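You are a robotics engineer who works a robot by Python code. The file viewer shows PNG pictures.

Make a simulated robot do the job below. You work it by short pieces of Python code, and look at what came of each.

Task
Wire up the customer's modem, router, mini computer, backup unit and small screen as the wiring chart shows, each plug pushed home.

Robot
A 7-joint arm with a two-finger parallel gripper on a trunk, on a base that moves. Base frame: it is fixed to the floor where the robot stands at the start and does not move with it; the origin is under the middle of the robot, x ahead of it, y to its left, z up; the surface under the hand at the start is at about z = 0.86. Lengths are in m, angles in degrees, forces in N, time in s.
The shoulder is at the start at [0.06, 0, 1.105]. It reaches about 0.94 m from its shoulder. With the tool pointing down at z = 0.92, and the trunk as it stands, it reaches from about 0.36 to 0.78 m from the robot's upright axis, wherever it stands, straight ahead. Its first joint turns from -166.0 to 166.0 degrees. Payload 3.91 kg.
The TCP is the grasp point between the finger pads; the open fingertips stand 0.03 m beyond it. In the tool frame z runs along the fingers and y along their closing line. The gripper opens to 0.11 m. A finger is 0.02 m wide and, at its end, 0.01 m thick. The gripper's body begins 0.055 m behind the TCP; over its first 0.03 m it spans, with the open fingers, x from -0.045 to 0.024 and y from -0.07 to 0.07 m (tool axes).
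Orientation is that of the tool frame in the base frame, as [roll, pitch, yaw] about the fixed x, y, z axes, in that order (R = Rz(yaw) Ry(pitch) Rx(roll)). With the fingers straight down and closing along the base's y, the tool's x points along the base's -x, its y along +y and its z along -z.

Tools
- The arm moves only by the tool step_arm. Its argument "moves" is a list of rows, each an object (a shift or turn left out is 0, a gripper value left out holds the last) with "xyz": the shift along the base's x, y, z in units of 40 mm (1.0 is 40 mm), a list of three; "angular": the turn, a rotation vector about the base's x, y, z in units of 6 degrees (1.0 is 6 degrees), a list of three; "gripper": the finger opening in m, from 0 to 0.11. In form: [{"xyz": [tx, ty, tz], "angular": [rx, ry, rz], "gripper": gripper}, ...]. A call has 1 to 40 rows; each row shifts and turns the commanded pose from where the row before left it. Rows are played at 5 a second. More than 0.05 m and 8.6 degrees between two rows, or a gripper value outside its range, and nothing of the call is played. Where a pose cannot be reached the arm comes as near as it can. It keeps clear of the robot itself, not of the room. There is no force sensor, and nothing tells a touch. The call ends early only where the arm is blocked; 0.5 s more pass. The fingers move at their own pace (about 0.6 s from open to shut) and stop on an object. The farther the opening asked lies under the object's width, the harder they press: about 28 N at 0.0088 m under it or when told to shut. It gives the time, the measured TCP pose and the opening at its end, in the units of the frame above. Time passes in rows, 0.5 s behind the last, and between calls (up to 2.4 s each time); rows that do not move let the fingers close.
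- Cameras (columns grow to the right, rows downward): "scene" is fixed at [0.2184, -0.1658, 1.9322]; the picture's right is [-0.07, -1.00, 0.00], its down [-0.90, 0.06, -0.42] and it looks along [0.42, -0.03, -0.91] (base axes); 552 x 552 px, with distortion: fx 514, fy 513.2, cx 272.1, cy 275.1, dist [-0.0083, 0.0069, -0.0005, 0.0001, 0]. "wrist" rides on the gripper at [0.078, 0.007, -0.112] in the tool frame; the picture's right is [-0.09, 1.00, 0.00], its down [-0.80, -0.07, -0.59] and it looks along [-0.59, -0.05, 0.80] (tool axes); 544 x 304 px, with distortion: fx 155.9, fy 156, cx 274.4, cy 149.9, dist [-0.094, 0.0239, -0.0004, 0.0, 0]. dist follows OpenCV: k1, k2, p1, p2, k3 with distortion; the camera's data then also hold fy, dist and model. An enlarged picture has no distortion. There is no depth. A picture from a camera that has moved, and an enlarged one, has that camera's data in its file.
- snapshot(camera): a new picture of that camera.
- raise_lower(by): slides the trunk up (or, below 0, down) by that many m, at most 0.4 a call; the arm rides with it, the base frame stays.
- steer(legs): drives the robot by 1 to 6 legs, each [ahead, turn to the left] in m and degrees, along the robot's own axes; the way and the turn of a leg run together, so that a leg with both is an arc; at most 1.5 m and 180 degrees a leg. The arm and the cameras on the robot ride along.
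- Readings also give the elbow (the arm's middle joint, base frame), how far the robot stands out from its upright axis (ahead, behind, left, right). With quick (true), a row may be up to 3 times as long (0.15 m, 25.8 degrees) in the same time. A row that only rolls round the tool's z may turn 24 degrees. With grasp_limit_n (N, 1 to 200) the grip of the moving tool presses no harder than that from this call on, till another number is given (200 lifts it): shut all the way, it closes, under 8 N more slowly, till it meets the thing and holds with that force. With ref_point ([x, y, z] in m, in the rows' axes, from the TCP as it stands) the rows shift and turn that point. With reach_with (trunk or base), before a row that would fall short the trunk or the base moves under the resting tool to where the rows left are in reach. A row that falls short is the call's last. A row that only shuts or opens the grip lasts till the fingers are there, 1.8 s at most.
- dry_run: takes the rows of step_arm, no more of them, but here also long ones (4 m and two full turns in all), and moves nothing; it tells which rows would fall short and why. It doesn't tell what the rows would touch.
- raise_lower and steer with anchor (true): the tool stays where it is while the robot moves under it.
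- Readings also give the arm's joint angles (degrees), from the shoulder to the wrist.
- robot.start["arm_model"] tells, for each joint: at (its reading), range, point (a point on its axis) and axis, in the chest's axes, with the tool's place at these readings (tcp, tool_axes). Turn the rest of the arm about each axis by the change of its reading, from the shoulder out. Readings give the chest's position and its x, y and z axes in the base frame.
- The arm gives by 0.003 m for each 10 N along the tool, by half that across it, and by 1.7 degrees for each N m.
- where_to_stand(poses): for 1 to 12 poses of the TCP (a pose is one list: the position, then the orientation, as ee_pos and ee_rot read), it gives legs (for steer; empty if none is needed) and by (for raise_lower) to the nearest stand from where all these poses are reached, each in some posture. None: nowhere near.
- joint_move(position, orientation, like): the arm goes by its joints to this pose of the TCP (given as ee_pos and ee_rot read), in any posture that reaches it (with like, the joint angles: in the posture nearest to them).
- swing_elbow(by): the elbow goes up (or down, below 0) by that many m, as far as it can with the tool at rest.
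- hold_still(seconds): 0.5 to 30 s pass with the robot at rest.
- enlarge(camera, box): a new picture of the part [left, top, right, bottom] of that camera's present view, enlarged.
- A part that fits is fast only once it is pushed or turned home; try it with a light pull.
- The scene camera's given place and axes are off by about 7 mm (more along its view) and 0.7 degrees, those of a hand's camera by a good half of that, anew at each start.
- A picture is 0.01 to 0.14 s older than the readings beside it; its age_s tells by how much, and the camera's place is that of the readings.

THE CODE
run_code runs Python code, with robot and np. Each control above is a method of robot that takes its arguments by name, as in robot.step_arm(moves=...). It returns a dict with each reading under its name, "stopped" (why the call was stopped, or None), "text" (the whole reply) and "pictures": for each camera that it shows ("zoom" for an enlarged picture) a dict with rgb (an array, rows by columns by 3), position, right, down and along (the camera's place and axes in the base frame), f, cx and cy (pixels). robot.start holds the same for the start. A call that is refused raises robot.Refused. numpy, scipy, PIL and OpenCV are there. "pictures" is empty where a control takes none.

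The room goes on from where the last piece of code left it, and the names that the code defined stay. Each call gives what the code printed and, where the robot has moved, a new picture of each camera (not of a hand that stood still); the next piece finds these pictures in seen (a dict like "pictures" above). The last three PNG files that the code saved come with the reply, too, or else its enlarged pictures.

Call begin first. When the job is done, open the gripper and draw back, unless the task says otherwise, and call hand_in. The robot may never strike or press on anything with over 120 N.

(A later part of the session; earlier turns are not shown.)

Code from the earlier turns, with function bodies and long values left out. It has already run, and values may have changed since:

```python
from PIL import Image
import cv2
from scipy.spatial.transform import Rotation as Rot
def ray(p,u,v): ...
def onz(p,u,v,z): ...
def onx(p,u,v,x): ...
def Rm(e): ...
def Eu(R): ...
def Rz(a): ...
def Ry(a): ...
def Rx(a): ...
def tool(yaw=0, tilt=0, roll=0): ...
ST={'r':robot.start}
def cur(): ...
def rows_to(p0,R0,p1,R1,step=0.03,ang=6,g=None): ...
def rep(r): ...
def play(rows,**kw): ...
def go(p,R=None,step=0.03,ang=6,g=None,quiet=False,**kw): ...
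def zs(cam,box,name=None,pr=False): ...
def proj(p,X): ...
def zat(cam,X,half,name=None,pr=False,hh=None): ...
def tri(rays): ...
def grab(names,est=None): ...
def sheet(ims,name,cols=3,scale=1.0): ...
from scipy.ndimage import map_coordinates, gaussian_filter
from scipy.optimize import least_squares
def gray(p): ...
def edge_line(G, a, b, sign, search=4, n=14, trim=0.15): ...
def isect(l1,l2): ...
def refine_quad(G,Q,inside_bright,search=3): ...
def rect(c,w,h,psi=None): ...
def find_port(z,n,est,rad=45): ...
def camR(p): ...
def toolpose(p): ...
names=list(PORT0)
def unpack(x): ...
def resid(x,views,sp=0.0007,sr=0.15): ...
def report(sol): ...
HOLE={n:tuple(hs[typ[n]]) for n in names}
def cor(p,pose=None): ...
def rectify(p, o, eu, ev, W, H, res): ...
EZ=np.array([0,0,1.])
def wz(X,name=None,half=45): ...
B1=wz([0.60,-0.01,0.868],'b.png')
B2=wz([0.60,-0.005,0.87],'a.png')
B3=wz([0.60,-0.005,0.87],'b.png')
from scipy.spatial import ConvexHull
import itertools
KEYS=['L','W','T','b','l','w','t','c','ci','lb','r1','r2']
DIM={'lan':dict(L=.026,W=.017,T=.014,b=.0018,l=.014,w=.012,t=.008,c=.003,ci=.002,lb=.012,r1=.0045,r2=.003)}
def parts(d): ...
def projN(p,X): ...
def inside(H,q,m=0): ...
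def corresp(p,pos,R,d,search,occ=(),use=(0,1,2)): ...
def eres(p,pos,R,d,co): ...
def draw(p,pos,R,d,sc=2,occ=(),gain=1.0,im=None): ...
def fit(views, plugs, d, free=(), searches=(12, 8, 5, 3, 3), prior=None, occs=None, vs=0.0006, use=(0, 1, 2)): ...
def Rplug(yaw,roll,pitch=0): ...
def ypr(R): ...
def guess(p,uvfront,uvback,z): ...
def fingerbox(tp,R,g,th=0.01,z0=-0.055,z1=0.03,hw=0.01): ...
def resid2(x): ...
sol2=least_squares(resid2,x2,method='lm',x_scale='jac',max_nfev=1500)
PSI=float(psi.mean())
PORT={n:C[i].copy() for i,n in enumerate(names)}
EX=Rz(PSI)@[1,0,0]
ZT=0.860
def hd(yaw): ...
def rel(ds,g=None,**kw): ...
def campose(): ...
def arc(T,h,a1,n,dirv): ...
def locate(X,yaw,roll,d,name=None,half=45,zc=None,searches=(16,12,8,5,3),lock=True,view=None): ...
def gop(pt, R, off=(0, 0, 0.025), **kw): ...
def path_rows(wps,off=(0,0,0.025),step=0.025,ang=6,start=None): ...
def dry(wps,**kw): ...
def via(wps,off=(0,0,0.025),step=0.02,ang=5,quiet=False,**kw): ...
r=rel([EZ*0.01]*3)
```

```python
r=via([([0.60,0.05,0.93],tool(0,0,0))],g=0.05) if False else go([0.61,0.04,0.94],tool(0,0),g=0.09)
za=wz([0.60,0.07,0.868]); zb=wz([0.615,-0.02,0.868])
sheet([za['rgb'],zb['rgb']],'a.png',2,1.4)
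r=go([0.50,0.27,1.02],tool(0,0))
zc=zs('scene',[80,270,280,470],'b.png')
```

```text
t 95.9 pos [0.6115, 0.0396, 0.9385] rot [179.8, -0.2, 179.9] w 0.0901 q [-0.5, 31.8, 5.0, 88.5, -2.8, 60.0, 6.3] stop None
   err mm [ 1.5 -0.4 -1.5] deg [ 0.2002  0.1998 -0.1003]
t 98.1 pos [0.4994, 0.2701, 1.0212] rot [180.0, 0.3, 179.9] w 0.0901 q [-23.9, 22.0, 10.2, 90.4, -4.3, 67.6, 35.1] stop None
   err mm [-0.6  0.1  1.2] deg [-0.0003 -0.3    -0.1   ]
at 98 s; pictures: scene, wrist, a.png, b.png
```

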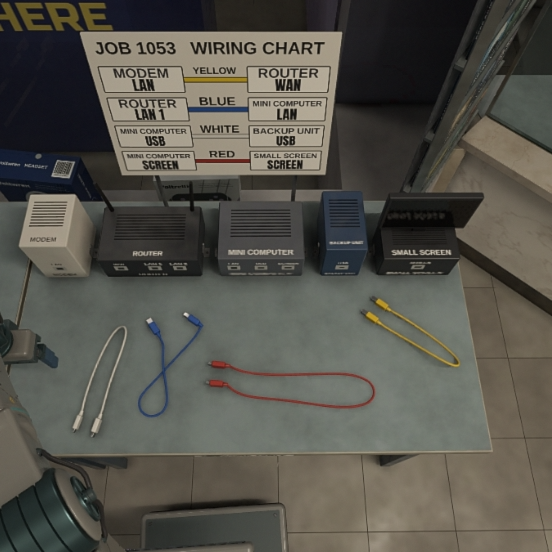

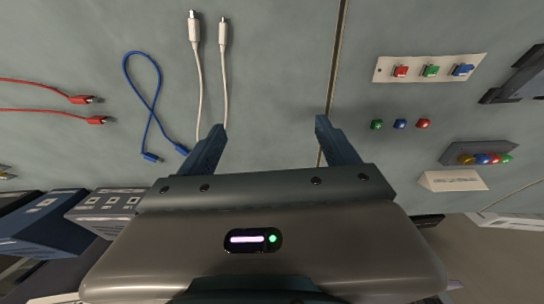

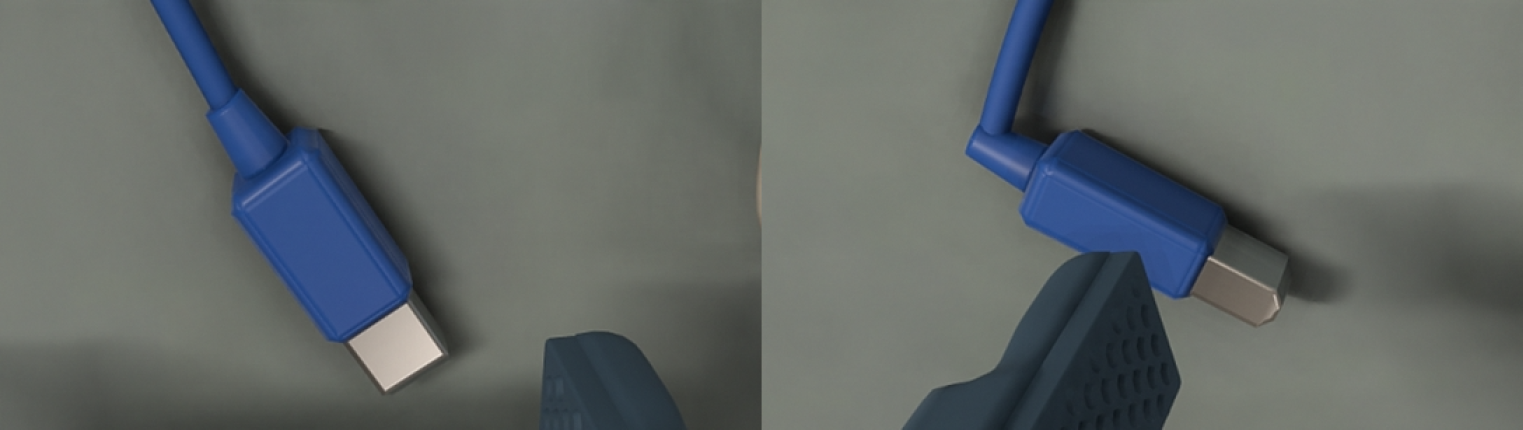

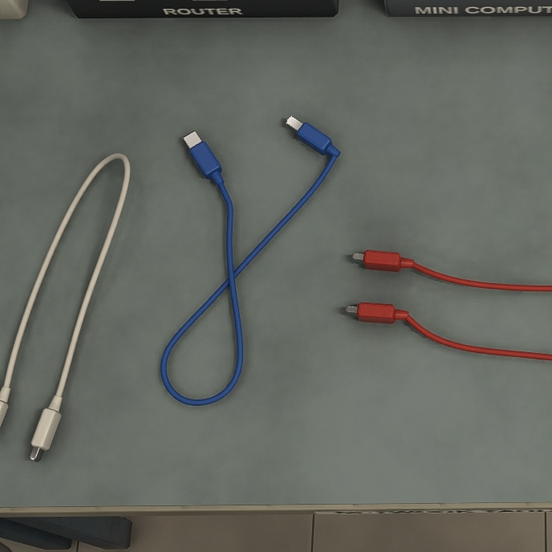

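```python
pB=onz(za,381/1.4,322/1.4,ZT+.0105); pBb=onz(za,270/1.4,180/1.4,ZT+.0125); yB=np.degrees(np.arctan2(*(pB-pBb)[[1,0]])); print(pB,yB)
pB,RB=locate([pB[0],pB[1],ZT+.006],yB,0,DIM['lan'],view=za)
yB=ypr(RB)[0]
TIP=np.array([0,0,0.03])
g0=pB-0.013*hd(yB); g0[2]=ZT+0.006
r=via([(g0+[0,0,0.06],tool(yB,20)),(g0+[0,0,0.02],tool(yB,25))],off=TIP)
r=play([{'gripper':0.034}])
pB,RB=locate(pB,yB,0,DIM['lan'],'a.png')
```

```text
[0.614  0.0702 0.8705] 33.045009866443515
plug [0.6123 0.0689 0.8657] [32.4 -0.1 -2. ] score 69
t 101.7 pos [0.5903, 0.0547, 0.914] rot [-179.9, 24.9, -147.3] w 0.0901 q [15.3, 24.0, 19.9, 111.9, 11.4, 24.1, -40.7] stop None
   err mm [-0.3 -0.5  0.8] deg [-0.13  0.04  0.26]
plug [0.6152 0.0703 0.8657] [32.2 -0.  -1.1] score 60
at 103 s; pictures: scene, wrist, a.png
```

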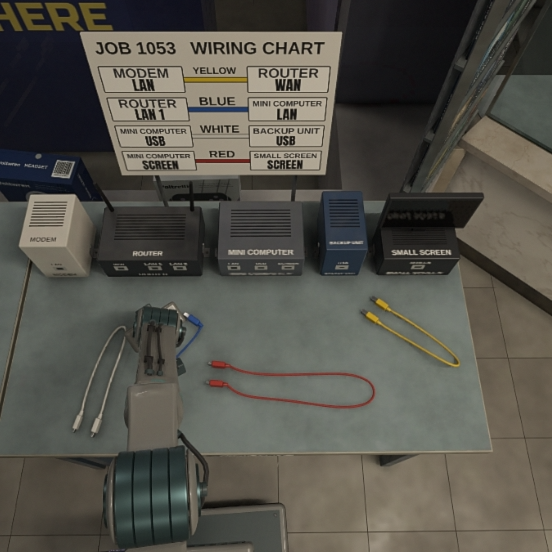

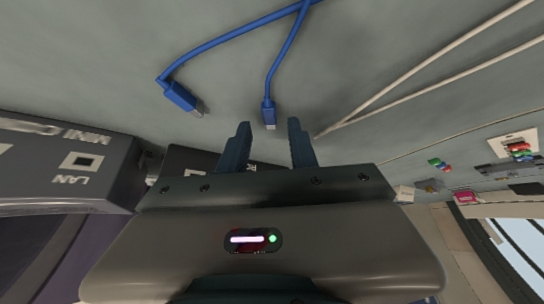

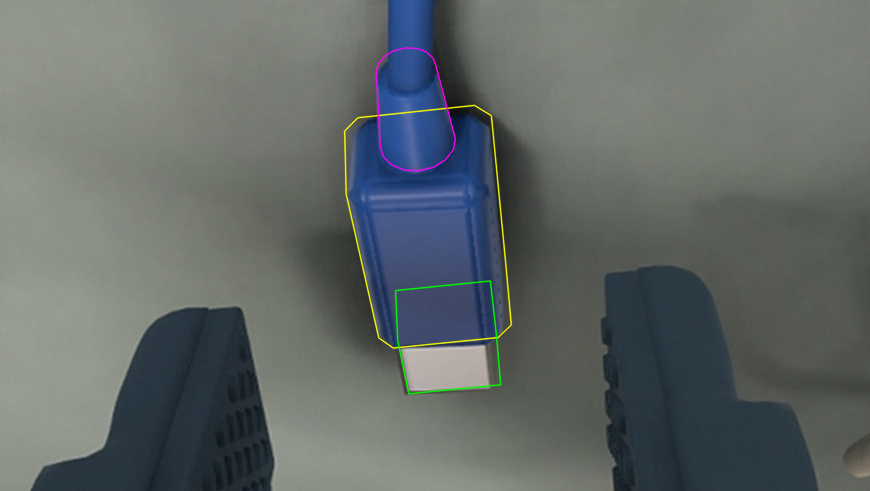

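```python
zb=wz(pB-0.008*hd(yB))
def score(z,a,b,d,occ=()):
    co=corresp(z,a,b,d,3,occ); 
    if len(co)==0: return 0
    e=eres(z,a,b,d,co)/co[:,8]; return (co[:,8]*np.exp(-(e/1.2)**2)).sum()
best=None
for dz in (0,0.002):
  for ro in (-10,0,10):
    pl,_=fit([za,zb],[(np.array([0.612,0.0688,0.866+dz]),Rplug(32.3,ro))],DIM['lan'],searches=(10,7,5,3))
    a,b=pl[0]; s=sum(score(v,a+fit.sh[j],b,DIM['lan']) for j,v in enumerate([za,zb])); print(dz,ro,a,ypr(b).round(1),round(s),(fit.sh*1000).round(1).ravel())
    if best is None or s>best[0]: best=(s,a,b,fit.sh.copy())
s,a,b,sh=best
sheet([draw(v,a+sh[j],b,DIM['lan'],sc=1.5,gain=1.4) for j,v in enumerate([za,zb])],'a.png',2)
```

```text
0 -10 [0.6154 0.0692 0.8609] [30.6  6.1 -8.9] 151 [-0.3  0.3  0.   0.3 -0.3 -0.1]
0 0 [0.6171 0.0705 0.8597] [31.1  3.5 -2.6] 172 [-0.9 -0.5 -1.4  0.9  0.5  1.4]
0 10 [0.617  0.0705 0.8598] [31.2  3.1 -2.5] 173 [-0.9 -0.5 -1.5  1.   0.5  1.5]
0.002 -10 [0.6176 0.0709 0.8601] [31.8 -0.5 -1.3] 180 [-1.4 -1.  -2.4  1.5  1.   2.4]
0.002 0 [0.6182 0.0712 0.8595] [31.8 -0.6 -0.7] 184 [-1.6 -1.2 -2.5  1.7  1.2  2.5]
0.002 10 [0.6179 0.0711 0.8599] [31.7 -0.2 -1.2] 184 [-1.5 -1.1 -2.5  1.6  1.1  2.5]
at 103 s; pictures: a.png
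```

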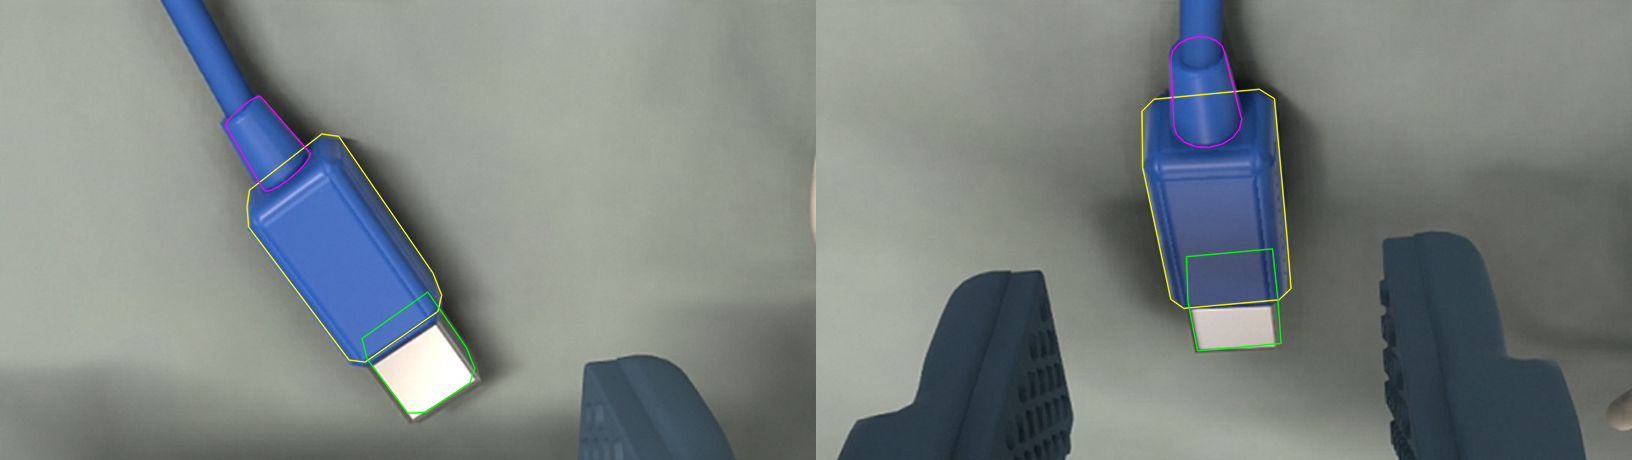

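```python
yB=32; pB=np.array([0.6135,0.0695,ZT+.006]); g0=pB-0.0135*hd(yB); g0[2]=ZT+0.0062
r=via([(g0,tool(yB,25))],off=TIP,step=0.006)
z1=wz(g0)
r=play([{'gripper':0.0}],grasp_limit_n=40); rep(r)
z2=wz(g0)
r=rel([EZ*0.008]*5); rep(r)
z3=wz(g0+[0,0,0.04])
sheet([z1['rgb'],z2['rgb'],z3['rgb']],'a.png',2,1.5)
```

```text
t 104.4 pos [0.5917, 0.056, 0.893] rot [-179.9, 25.1, -148.3] w 0.0343 q [14.4, 26.1, 19.2, 112.9, 11.1, 20.7, -40.0] stop None
   err mm [ 0.5  0.3 -0.4] deg [-0.02 -0.13 -0.34]
t 105.0 pos [0.5916, 0.0559, 0.8934] rot [-179.9, 25.1, -148.3] w 0.0138 q [14.4, 26.1, 19.2, 112.9, 11.1, 20.8, -39.9] stop None
t 106.5 pos [0.5913, 0.055, 0.9338] rot [-179.9, 25.1, -148.3] w 0.0138 q [14.4, 22.1, 19.0, 110.9, 11.1, 26.6, -38.6] stop None
at 107 s; pictures: scene, wrist, a.png
```

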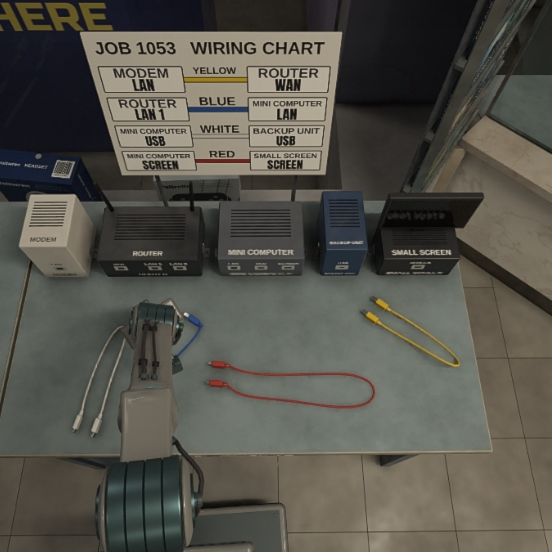

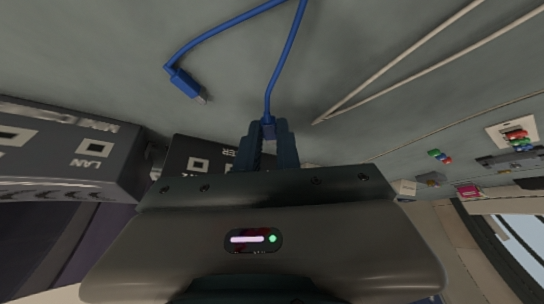

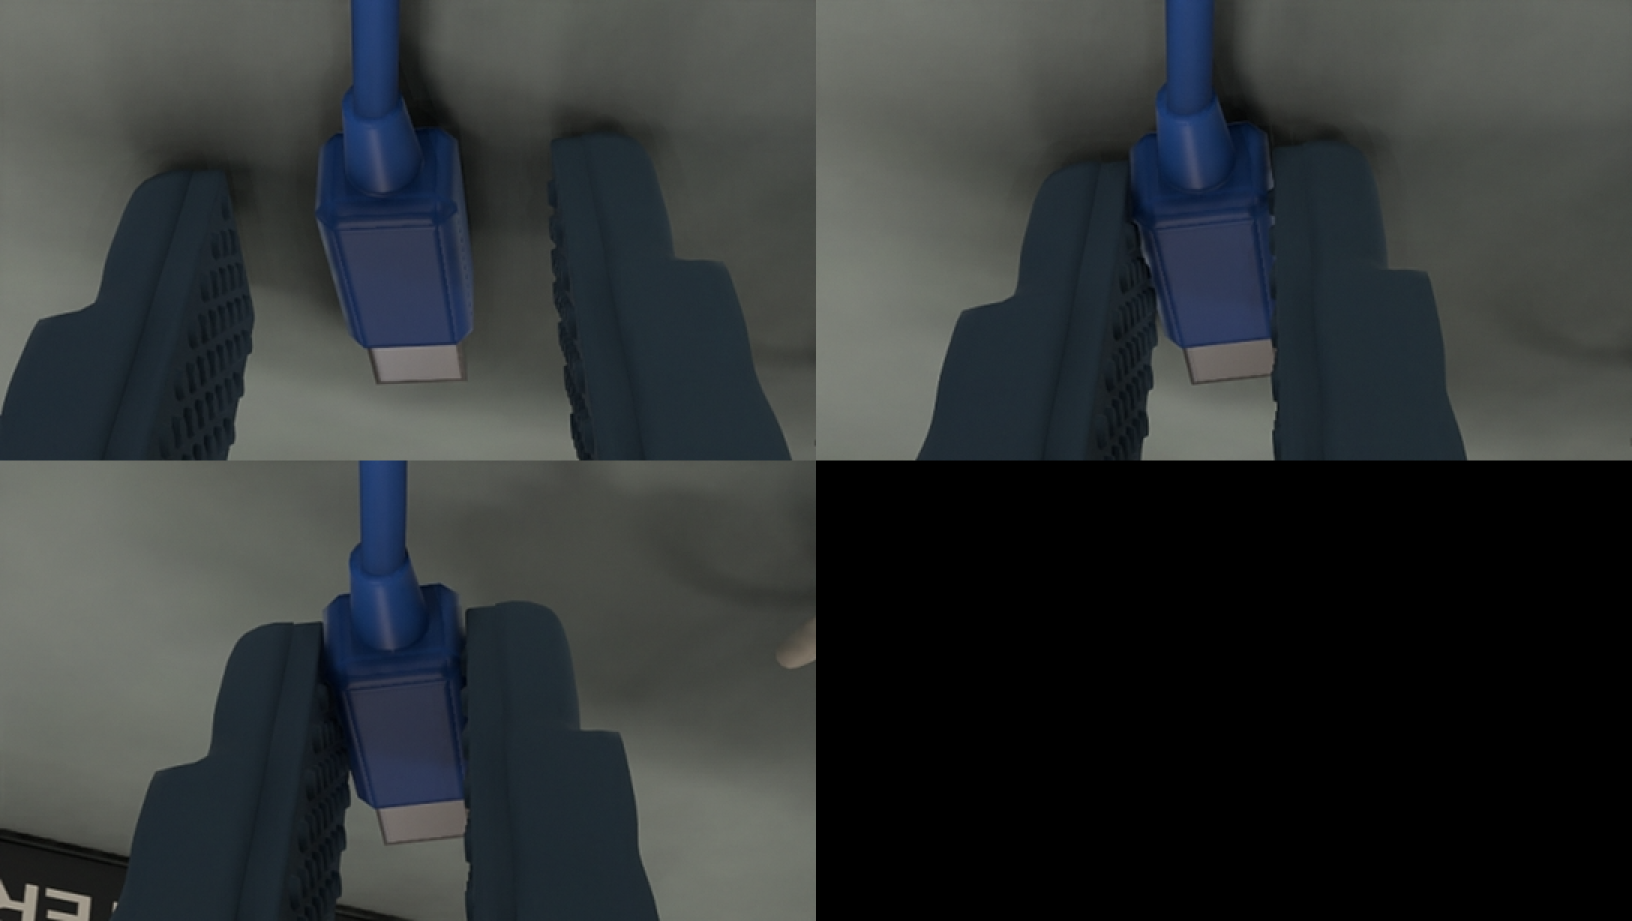

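```python
Bs=[cor(b,(b['tp'],b['tR'])) for b in (B1,B2,B3)]
d0=dict(L=.027,W=.015,T=.0122,b=.0015,l=.013,w=.0117,t=.0078,c=.002,ci=.002,lb=.01,r1=.004,r2=.003)
pl=[(np.array([0.6189,-0.0124,0.8675]),Rplug(63.6,90)),(np.array([0.5832,0.0051,0.8675]),Rplug(63.6,90))]
Bs2=[]
for v,sft in zip(Bs,sol2.x[-9:].reshape(3,3)):
    v=dict(v); v['position']=v['position']+sft; Bs2.append(v)
def pr(pl,dd): return np.concatenate([(Rot.from_matrix(b@Rplug(63.6,90).T).as_rotvec(degrees=True))/0.3 for a,b in pl])
pl,dd=fit(Bs2,pl,d0,free=KEYS,searches=(10,8,6,4,3,3),prior=pr,vs=0.0003)
print({k:round(float(v)*1000,2) for k,v in dd.items()},fit.sh*1000,fit.cost)
for a,b in pl: print(a,ypr(b))
ims=[]
for j,v in enumerate(Bs2):
    im=None
    for a,b in pl: im=draw(v,a+fit.sh[j],b,dd,im=im,sc=1.5,gain=1.3)
    ims.append(im)
sheet(ims,'a.png',2)
```

```text
{'L': 27.33, 'W': 14.72, 'T': 11.87, 'b': 1.39, 'l': 13.25, 'w': 12.24, 't': 7.16, 'c': 1.85, 'ci': 1.77, 'lb': 10.03, 'r1': 4.13, 'r2': 2.91} [[ 0.0863  0.0287  0.1502]
 [ 0.0022 -0.0432  0.0379]
 [-0.0886  0.0149 -0.1872]] 0.6620782824534261
[ 0.6187 -0.0124  0.8681] [63.3929 -0.044  90.4245]
[0.5833 0.0055 0.8678] [63.4281 -0.0512 90.9053]
at 107 s; pictures: a.png
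```

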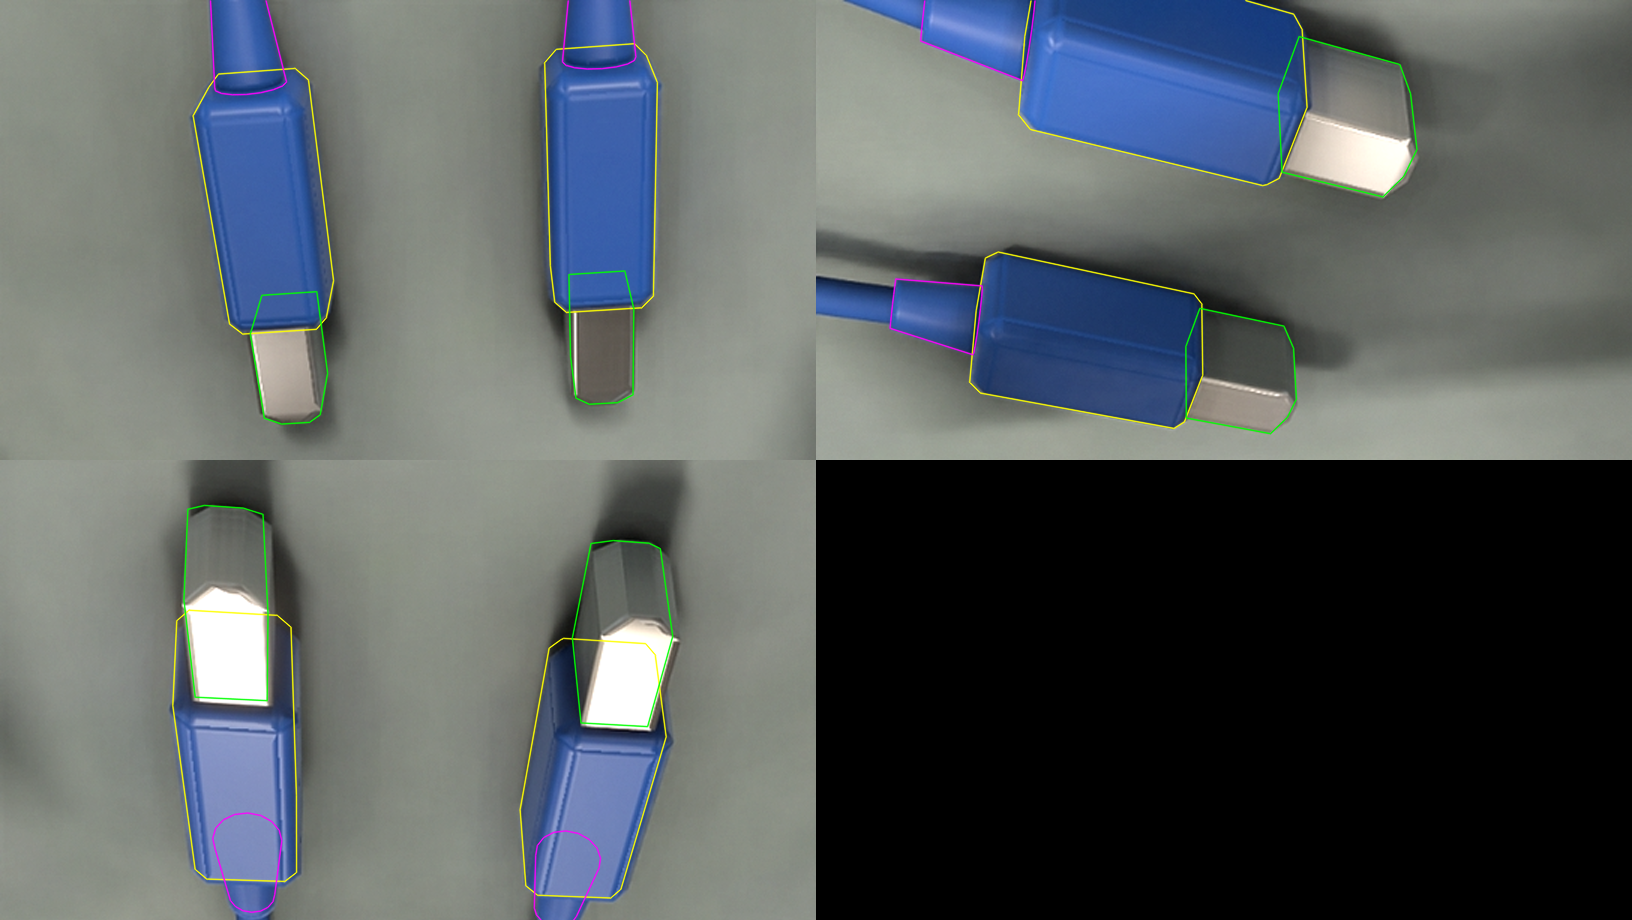

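```python
def parts(d):
    L,W,T,b=d['L'],d['W'],d['T'],d['b']; body=[]
    for sx,sy,sz in itertools.product((-1,1),repeat=3):
        for k in range(3):
            h=np.array([L/2,W/2,T/2])-b; h[k]+=b
            body.append([-L/2+sx*h[0],sy*h[1],sz*h[2]])
    nose=[]
    for sy,sz in itertools.product((-1,1),repeat=2):
        nose+=[[0,sy*d['w']/2,sz*d['t']/2],[d['l']-d['c'],sy*d['w']/2,sz*d['t']/2],[d['l'],sy*(d['w']/2-d['cy']),sz*max(d['t']/2-d['ci'],0.0003)]]
    a=np.linspace(0,2*np.pi,16,endpoint=False)
    boot=[[-L,d['r1']*np.cos(x),d['r1']*np.sin(x)] for x in a]+[[-L-d['lb'],d['r2']*np.cos(x),d['r2']*np.sin(x)] for x in a]
    return [np.array(body),np.array(nose),np.array(boot)]
KEYS=['L','W','T','b','l','w','t','c','ci','cy','lb','r1','r2']
DIM['lan']=dict(L=.0273,W=.015,T=.012,b=.0014,l=.0135,w=.0117,t=.0077,c=.0022,ci=.0024,cy=.0008,lb=.01,r1=.0041,r2=.0029)
ZT=0.8605
def inhand(z,h0,d,zs_=0.0007,ps=1.5,ys=0.0003,free=(),searches=(8,6,4,3),name=None,rs=2.0):
    # h0=(pos,R) of plug in tool frame; prior keeps the height along the plug's thin axis
    tp,R=z['tp'],z['tR']; a0,b0=tp+R@h0[0],R@h0[1]
    occ=fingerbox(tp,R,ST['r']['gripper_width']+0.0006,0.014)
    def pr(pl,dd):
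        a,b=pl[0]; rv=b0.T@Rot.from_matrix(b@b0.T).as_rotvec(degrees=True)
        return np.array([(a-a0)@b0[:,2]/zs_,(R.T@(a-tp))[1]/ys,rv[0]/rs,rv[1]/ps,rv[2]/0.7])
    pl,dd=fit([z],[(a0,b0)],d,free=free,searches=searches,prior=pr,occs=[[]])
    a,b=pl[0]; h=(R.T@(a-tp),R.T@b)
    print('in hand',(h[0]*1000).round(1),'d(plug frame)',(b0.T@(a-a0)*1000).round(2),'rot',(b0.T@Rot.from_matrix(b@b0.T).as_rotvec(degrees=True)).round(1),'score',round(score(z,a,b,dd)),{k:round(float(dd[k])*1000,2) for k in free})
    if name: Image.fromarray(draw(z,a,b,dd,sc=2,gain=1.7)).save(name)
    return h
# initial: plug lying on the table at closing
a0=onz(z2,(1227-816)/1.5,342/1.5,ZT+.012)+0.0014*hd(31.7)-EZ*.006
h0=(z2['tR'].T@(a0-z2['tp']),tool(0,25).T); print(h0[0]*1000); h0[0][1]=0
H=inhand(z3,h0,DIM['lan'],name='a.png')
```

```text
[-13.7952   0.1113  35.7587]
in hand [-14.   -0.8  36.4] d(plug frame) [ 0.47 -0.78 -0.5 ] rot [ 0.7  0.3 -1.2] score 49 {}
at 107 s; pictures: a.png
```

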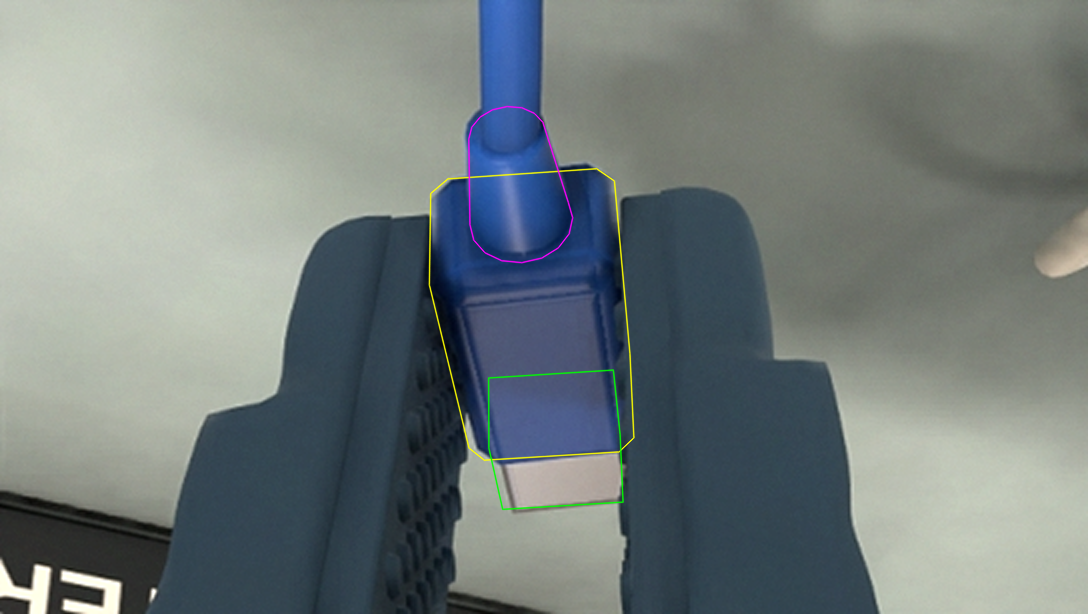

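```python
def inhand(z,h0,d,zs_=0.0005,ps=1.0,ys=0.00005,free=(),searches=(8,6,4,3),name=None,rs=1.5,yws=0.2):
    tp,R=z['tp'],z['tR']; a0,b0=tp+R@h0[0],R@h0[1]
    occ=fingerbox(tp,R,ST['r']['gripper_width']-0.001,0.014)
    def pr(pl,dd):
        a,b=pl[0]; rv=b0.T@Rot.from_matrix(b@b0.T).as_rotvec(degrees=True)
        return np.array([(a-a0)@b0[:,2]/zs_,(R.T@(a-tp))[1]/ys,rv[0]/rs,rv[1]/ps,rv[2]/yws])
    pl,dd=fit([z],[(a0,b0)],d,free=free,searches=searches,prior=pr,occs=[occ])
    a,b=pl[0]; h=(R.T@(a-tp),R.T@b)
    print('in hand',(h[0]*1000).round(1),'d(plug frame)',(b0.T@(a-a0)*1000).round(2),'rot',(b0.T@Rot.from_matrix(b@b0.T).as_rotvec(degrees=True)).round(1),'score',round(score(z,a,b,dd,occ)),{k:round(float(dd[k])*1000,2) for k in free})
    if name: Image.fromarray(draw(z,a,b,dd,sc=2,gain=1.7)).save(name)
    return h
H=inhand(z3,h0,DIM['lan'],name='a.png')
RP=Rz(PSI)
def plug_to(pos,Rp,H,**kw):
    Rt=Rp@H[1].T
    return via([(np.array(pos),Rt)],off=H[0],**kw)
def front(n,gap,d): return PORT[n]-EX*(gap+d['l'])
r=plug_to(front('lan1',0.05,DIM['lan']),RP,H)
r=plug_to(front('lan1',0.015,DIM['lan']),RP,H,step=0.012)
def look(n,H,d,name='b.png',half=45,gain=1.7):
    tp,R=campose(); z=wz((tp+R@H[0]+PORT[n])/2,half=half)
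    a,b=z['tp']+z['tR']@H[0],z['tR']@H[1]
    im=draw(z,a,b,d,sc=2,gain=gain)
    for sz in (HOLE[n],(.028,.020)):
        u=projN(z,rect(PORT[n],*sz)); cv2.polylines(im,[np.round(((u+.5)*2-.5)*16).astype(np.int32)],True,(255,0,0),1,cv2.LINE_AA,4)
    Image.fromarray(im).save(name)
    print('tip rel. port (fwd,left,up) mm',(RP.T@(a+b[:,0]*d['l']-PORT[n])*1000).round(2),'ang',ypr(RP.T@b).round(2))
    return z
z=look('lan1',H,DIM['lan'])
```

```text
in hand [-13.8  -0.   35.8] d(plug frame) [-0.01 -0.01 -0.03] rot [1.4 0.3 0. ] score 31 {}
t 108.6 pos [0.6379, 0.0632, 0.9336] rot [-178.4, 25.3, 177.3] w 0.0138 q [-17.1, 26.3, -11.2, 103.0, -2.9, 26.4, 13.5] stop None
   err mm [ 0.5  0.6 -0.9] deg [-0.05  0.03 -0.06]
t 109.7 pos [0.6724, 0.059, 0.9341] rot [-178.4, 25.1, 177.3] w 0.0138 q [-14.8, 30.5, -9.9, 95.5, -1.7, 29.7, 11.7] stop None
   err mm [ 0.  -1.5 -0.5] deg [-0.04  0.23 -0.06]
tip rel. port (fwd,left,up) mm [-13.9   -0.08   0.84] ang [ 0.01  0.14 -0.09]
at 110 s; pictures: scene, wrist, a.png, b.png
```

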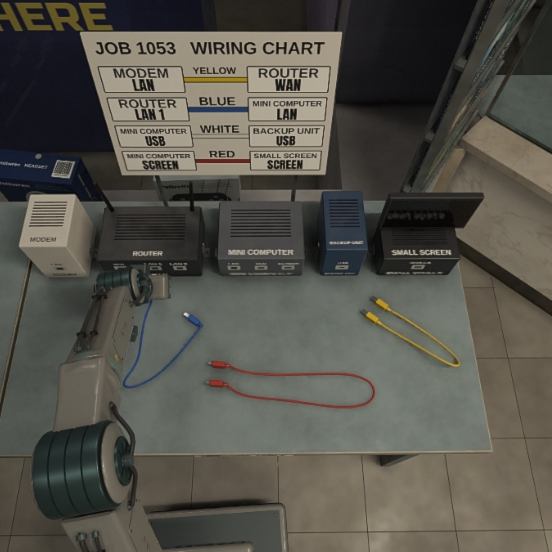

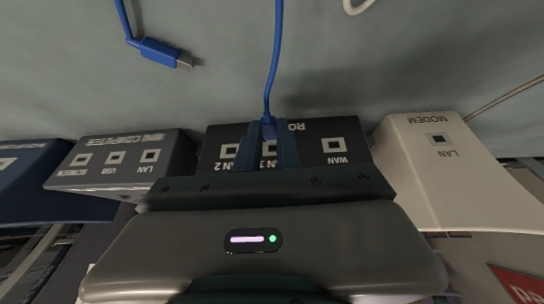

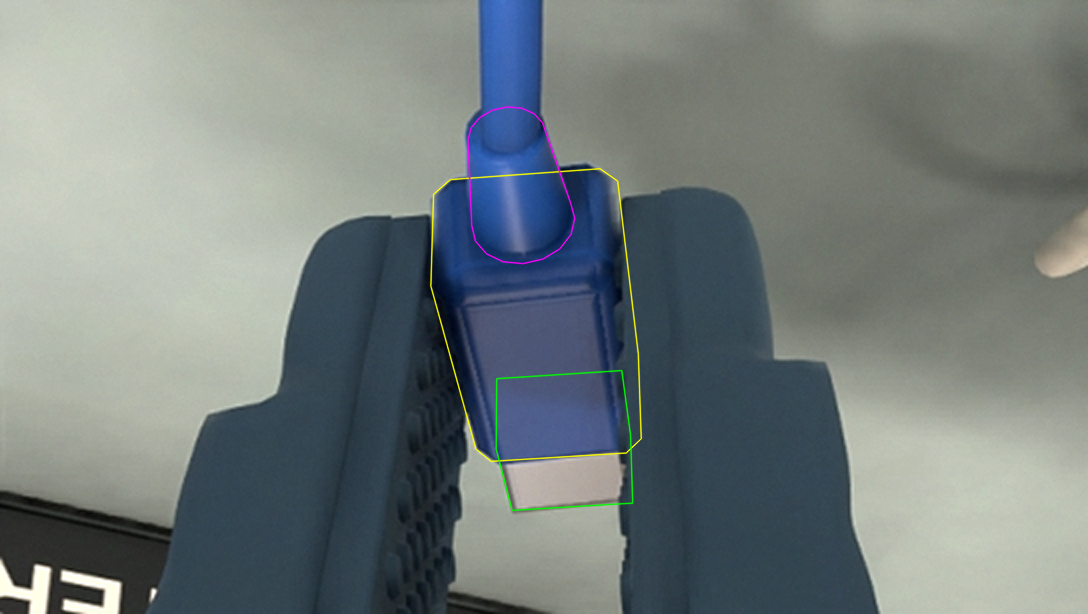

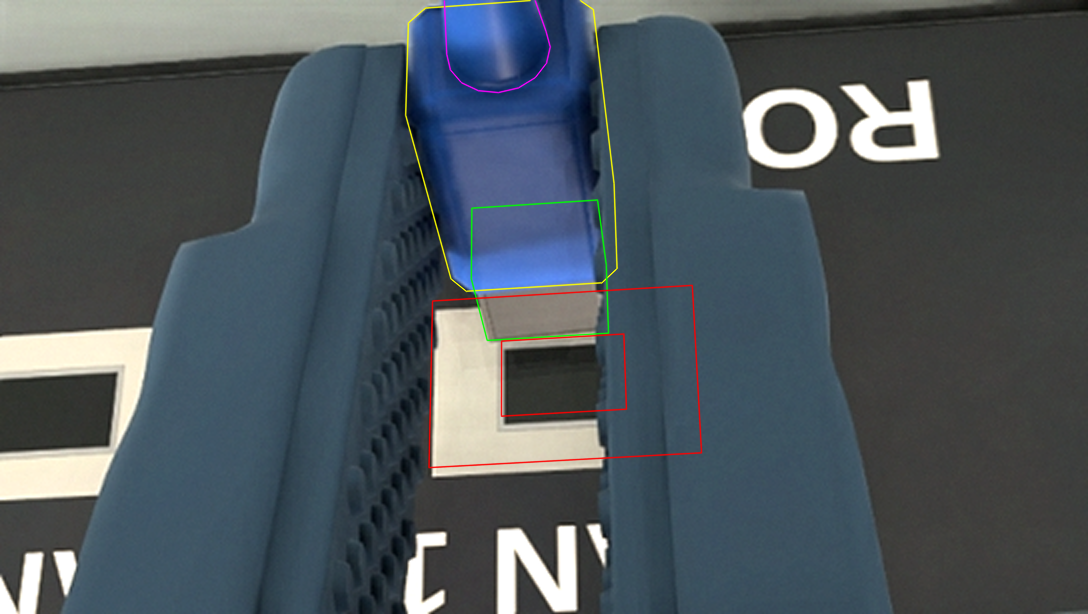

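```python
PLUGGED=set()
def visfix(H=None,d=None,ports=None,verbose=True,pose=None):
    full=robot.snapshot(camera='wrist')['pictures']['wrist']; cf=cor(full); tp,R=(cf['tp'],cf['tR']) if pose is None else pose
    cand=[]
    for n in (ports or names):
        u,v=proj(cf,PORT[n]); dist=np.linalg.norm(PORT[n]-cf['position'])
        if 50<u<494 and 28<v<168 and dist<0.42 and (PORT[n]-cf['position'])@cf['along']>0.05: cand.append((dist,n,u,v))
    Z=[(n,zs('wrist',[u-45,v-25,u+45,v+25])) for _,n,u,v in sorted(cand)[:5]]
    Gs=[gaussian_filter(gray(z),0.7) for n,z in Z]
    g=ST['r']['gripper_width']; x=np.zeros(6)
    def ps(x): return tp+x[:3]*1e-3,Rot.from_rotvec(x[3:],degrees=True).as_matrix()@R
    for search in (9,5,2.5):
        p_,R_=ps(x); obs=[]
        occ=fingerbox(p_,R_,g-0.002,0.019,hw=0.0115)+[np.array([p_+R_@[a,b,c] for a in(-.047,.026) for b in(-.07,.07) for c in(-.054,-.08)])]
        if H is not None: occ+=[p_+R_@H[0]+V@(R_@H[1]).T for V in parts(d)]
        for m in PLUGGED: occ.append(np.vstack([rect(PORT[m]-EX*t,.022,.014) for t in(0,0.05)]))
        for k,((n,z),G) in enumerate(zip(Z,Gs)):
            c=cor(z,(p_,R_)); Os=[ConvexHull(projN(c,o)) for o in occ if ((o-c['position'])@c['along']).min()>0.01]
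            for sz,sg in ((HOLE[n],-1),((.028,.020),1)):
                if sg>0 and n=='modem': sg=-1
                Q=rect(PORT[n],*sz); U=projN(c,Q); cen=U.mean(0)
                for i in range(4):
                    a,b=U[i],U[(i+1)%4]; nn=np.array([(b-a)[1],-(b-a)[0]]); nn/=np.linalg.norm(nn)
                    if nn@(cen-a)<0: nn=-nn
                    s=np.arange(-search,search+.01,0.25)
                    for t in np.linspace(.15,.85,7):
                        q=a+t*(b-a)
                        if not(10<q[0]<534 and 10<q[1]<297) or any(inside(O,q[None],3)[0] for O in Os): continue
                        S=q+s[:,None]*nn; gr=np.gradient(map_coordinates(G,[S[:,1],S[:,0]],order=1))*4*sg
                        j=np.argmax(gr)
                        if gr[j]<(2 if n=='modem' else 5) or j in(0,len(s)-1): continue
                        lo,hi=max(0,j-5),min(len(s),j+6); w=np.clip(gr[lo:hi]-.3*gr[j],0,None)
                        obs.append((k,*(Q[i]+t*(Q[(i+1)%4]-Q[i])),*nn,*(q+nn*(s[lo:hi]@w/w.sum()))))
        if len(obs)<8:
            print('visfix: too few'); return tp,R
        obs=np.array(obs)
        def f(x):
            r=[]
            for k,(n,z) in enumerate(Z):
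                o=obs[obs[:,0]==k]
                if len(o): 
                    e=((projN(cor(z,ps(x)),o[:,1:4])-o[:,6:8])*o[:,4:6]).sum(1); r.append(np.sign(e)*np.sqrt(np.log1p((e/max(search/5,.6))**2)))
            return np.concatenate(r+[x[:3]/0.7,x[3:]/0.06])
        so=least_squares(f,x,method='lm'); x=so.x
    if verbose: print('visfix',x.round(2),'n',len(obs),'rms',np.sqrt(np.mean(so.fun**2)).round(2),[n for n,z in Z])
    return ps(x)
def look(n,H,d,name='b.png',half=45,gain=1.7,quiet=False):
    tp,R=visfix(H,d,verbose=not quiet); a,b=tp+R@H[0],R@H[1]
    z=cor(wz(a-0.008*b[:,0],half=half),(tp,R))
    if name:
        im=draw(z,a,b,d,sc=2,gain=gain)
        for sz in (HOLE[n],(.028,.020)):
            u=projN(z,rect(PORT[n],*sz)); cv2.polylines(im,[np.round(((u+.5)*2-.5)*16).astype(np.int32)],True,(255,0,0),1,cv2.LINE_AA,4)
        Image.fromarray(im).save(name)
    e=RP.T@(a+b[:,0]*d['l']-PORT[n]); 
    print('tip rel. port (fwd,left,up) mm',(e*1000).round(2),'ang',ypr(RP.T@b).round(2))
    look.e=e; look.ang=Rot.from_matrix(RP@b.T).as_rotvec(degrees=True); look.pose=(tp,R)
    return z
def nudge(dv,H=None,rv=None,n=1,**kw):
    # dv in port frame (m); rv rotation vector (deg, base) about the plug's nose
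    dv=RP@np.array(dv,float); row={'xyz':(dv/n/0.04).tolist()}
    if rv is not None:
        p,R=cur(); row['angular']=(np.array(rv)/n/6).tolist(); kw['ref_point']=(R@(H[0]+H[1][:,0]*0.01)).tolist()
    return play([dict(row) for _ in range(n)],**kw)
H=(H[0],tool(0,25).T)
z=look('lan1',H,DIM['lan'],None)
e=look.e; r=nudge([-0.003-e[0],-e[1],-e[2]],H,look.ang,n=3)
z=look('lan1',H,DIM['lan'])
```

```text
visfix [-0.95 -0.04 -0.57  0.    0.   -0.03] n 215 rms 0.5 ['lan1', 'wan', 'lan2', 'mlan', 'modem']
tip rel. port (fwd,left,up) mm [-14.85  -0.2    0.34] ang [-0.04 -0.18 -1.48]
visfix [ 0.38  0.86  0.3   0.1  -0.01 -0.06] n 216 rms 0.52 ['lan1', 'lan2', 'wan', 'mlan', 'modem']
tip rel. port (fwd,left,up) mm [-4.23 -0.06 -0.68] ang [ 0.43 -0.24  0.21]
at 111 s; pictures: scene, wrist, b.png
```

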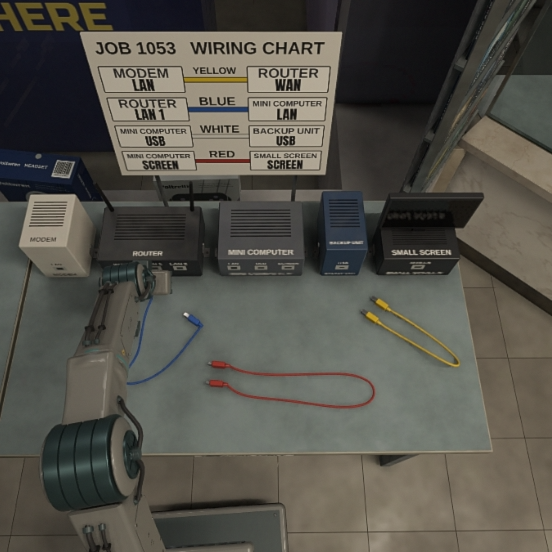

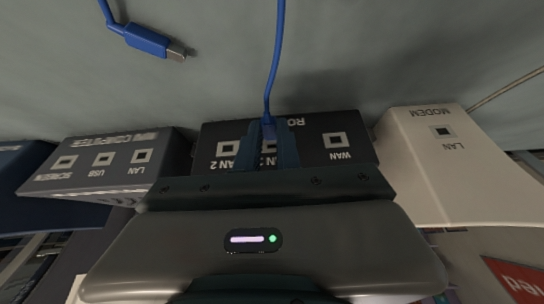

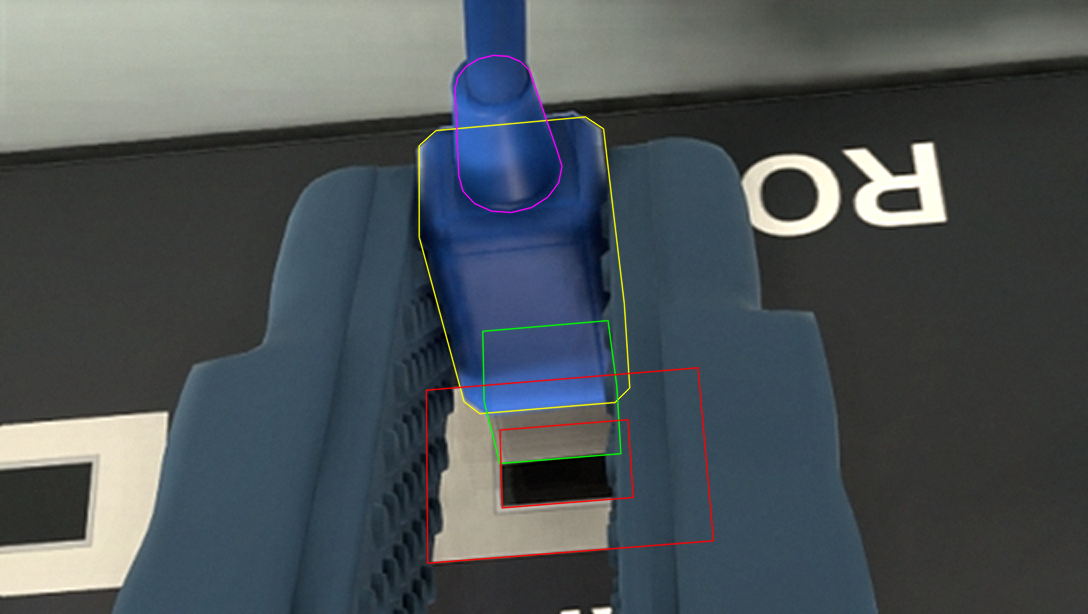

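```python
d=DIM['lan']; ims=[]
def step_in(dv,n='lan1',H_=None,d_=None,nrow=2):
    r=nudge(dv,n=nrow); z=look(n,H_ or H,d_ or d,'b.png',quiet=True); ims.append(np.array(Image.open('b.png'))[40:600,300:800]); print('   w',r['gripper_width'],'stop',r['stopped']); return z
e=look.e
z=step_in([0.003,-e[1],-e[2]])
e=look.e
z=step_in([0.003,-e[1]*.7,-e[2]*.7])
z=step_in([0.003,0,0])
sheet(ims,'b.png',3)
```

```text
tip rel. port (fwd,left,up) mm [-0.62  0.43  0.14] ang [ 0.43 -0.35  0.19]
   w 0.0138 stop None
tip rel. port (fwd,left,up) mm [1.74 0.35 0.21] ang [ 0.43 -0.29  0.19]
   w 0.0138 stop None
tip rel. port (fwd,left,up) mm [3.71 0.17 0.24] ang [ 0.4  -0.11  0.17]
   w 0.0138 stop None
at 113 s; pictures: scene, wrist, b.png
```

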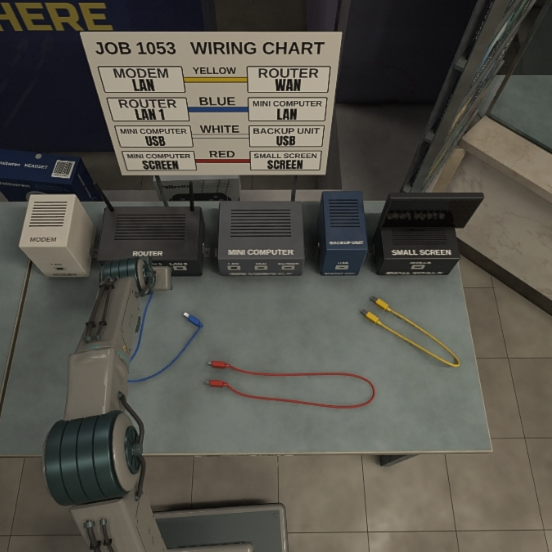

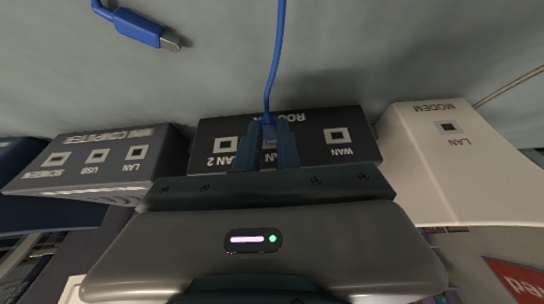

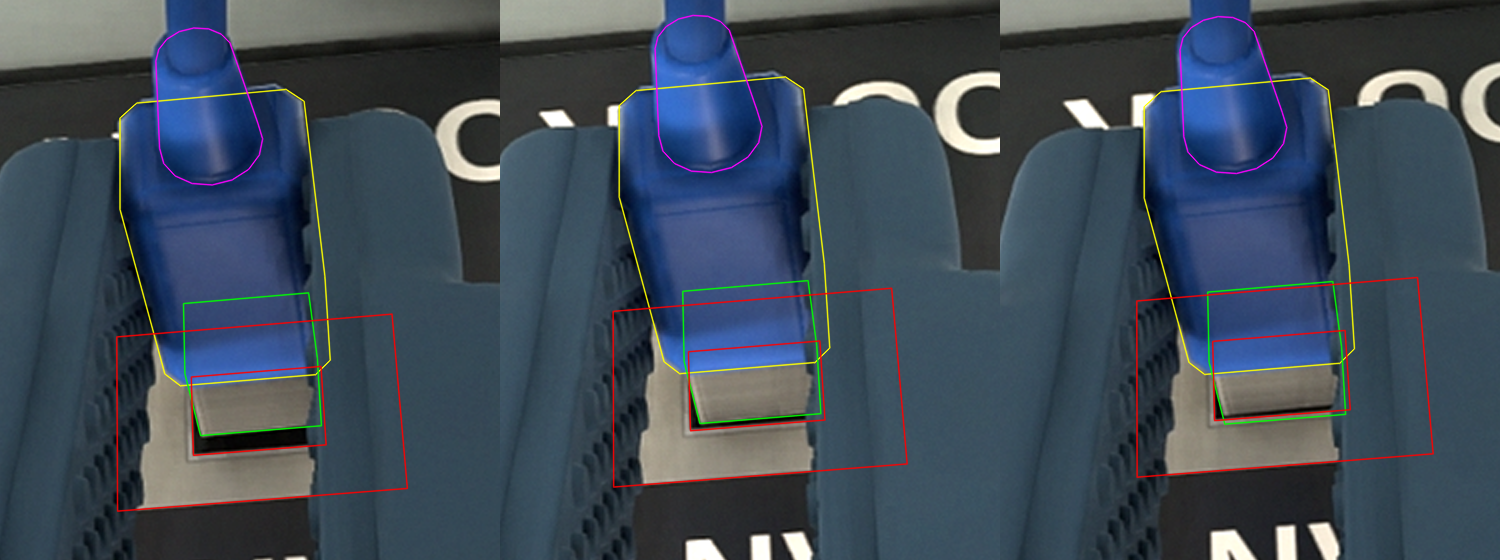

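```python
ims=[]
for i in range(3): z=step_in([0.003,0,0]); print(cur()[0])
sheet(ims,'b.png',3)
```

```text
tip rel. port (fwd,left,up) mm [ 6.95 -0.09  0.24] ang [0.05 0.34 0.21]
   w 0.0138 stop None
[0.6948 0.0589 0.9356]
tip rel. port (fwd,left,up) mm [7.97 0.04 0.2 ] ang [-0.02  0.46  0.18]
   w 0.0138 stop None
[0.696  0.0577 0.9356]
tip rel. port (fwd,left,up) mm [ 9.33 -0.02  0.17] ang [0.11 0.7  0.23]
   w 0.0137 stop None
[0.6973 0.0577 0.9349]
at 115 s; pictures: scene, wrist, b.png
```

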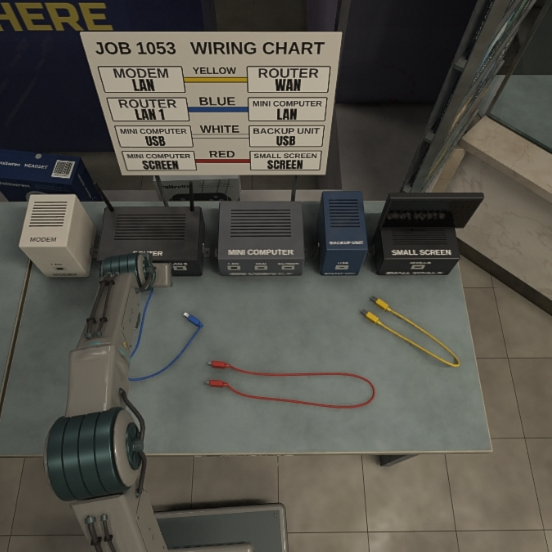

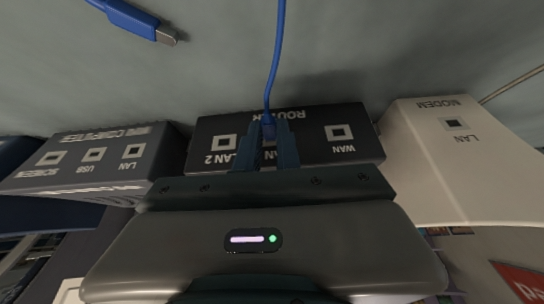

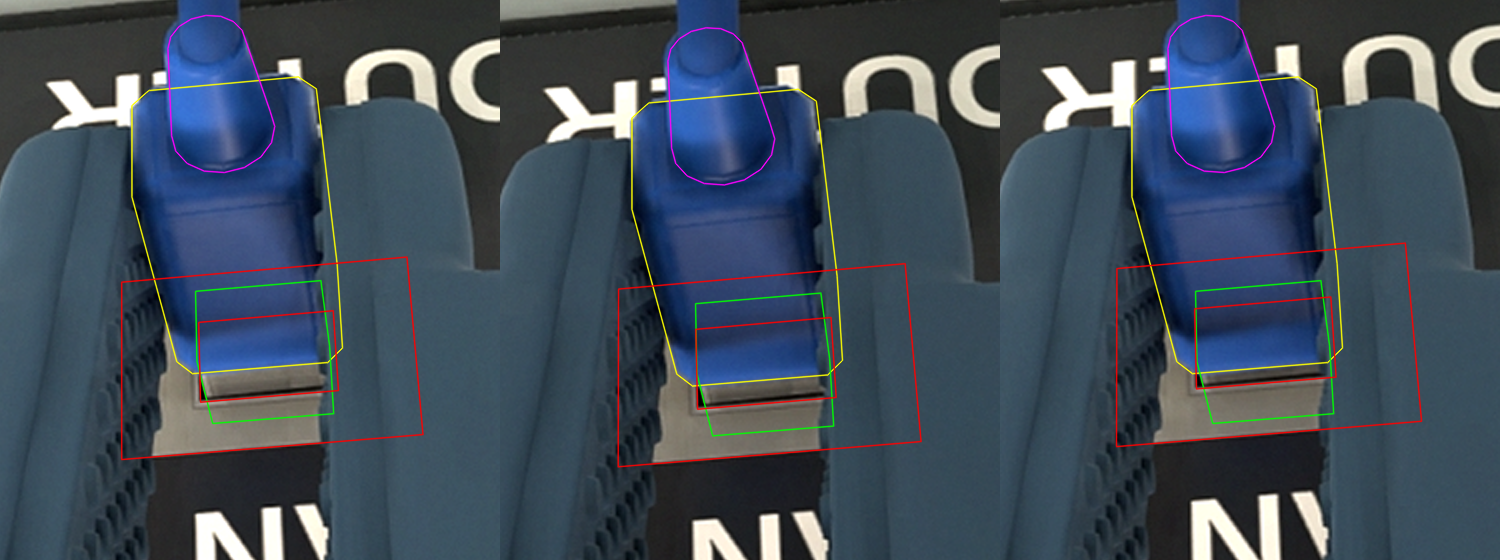

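```python
ims=[]
for i in range(3): z=step_in([0.002,0,0]); print(cur()[0])
sheet(ims,'b.png',3)
```

```text
tip rel. port (fwd,left,up) mm [11.79  0.09  0.2 ] ang [0.01 0.53 0.18]
   w 0.0137 stop None
[0.6999 0.0579 0.9361]
tip rel. port (fwd,left,up) mm [13.24  0.04  0.15] ang [0.07 0.67 0.22]
   w 0.0137 stop None
[0.7019 0.058  0.9347]
tip rel. port (fwd,left,up) mm [13.3   0.02  0.12] ang [-0.    0.89  0.15]
   w 0.0137 stop None
[0.7021 0.0581 0.9348]
at 117 s; pictures: scene, wrist, b.png
```

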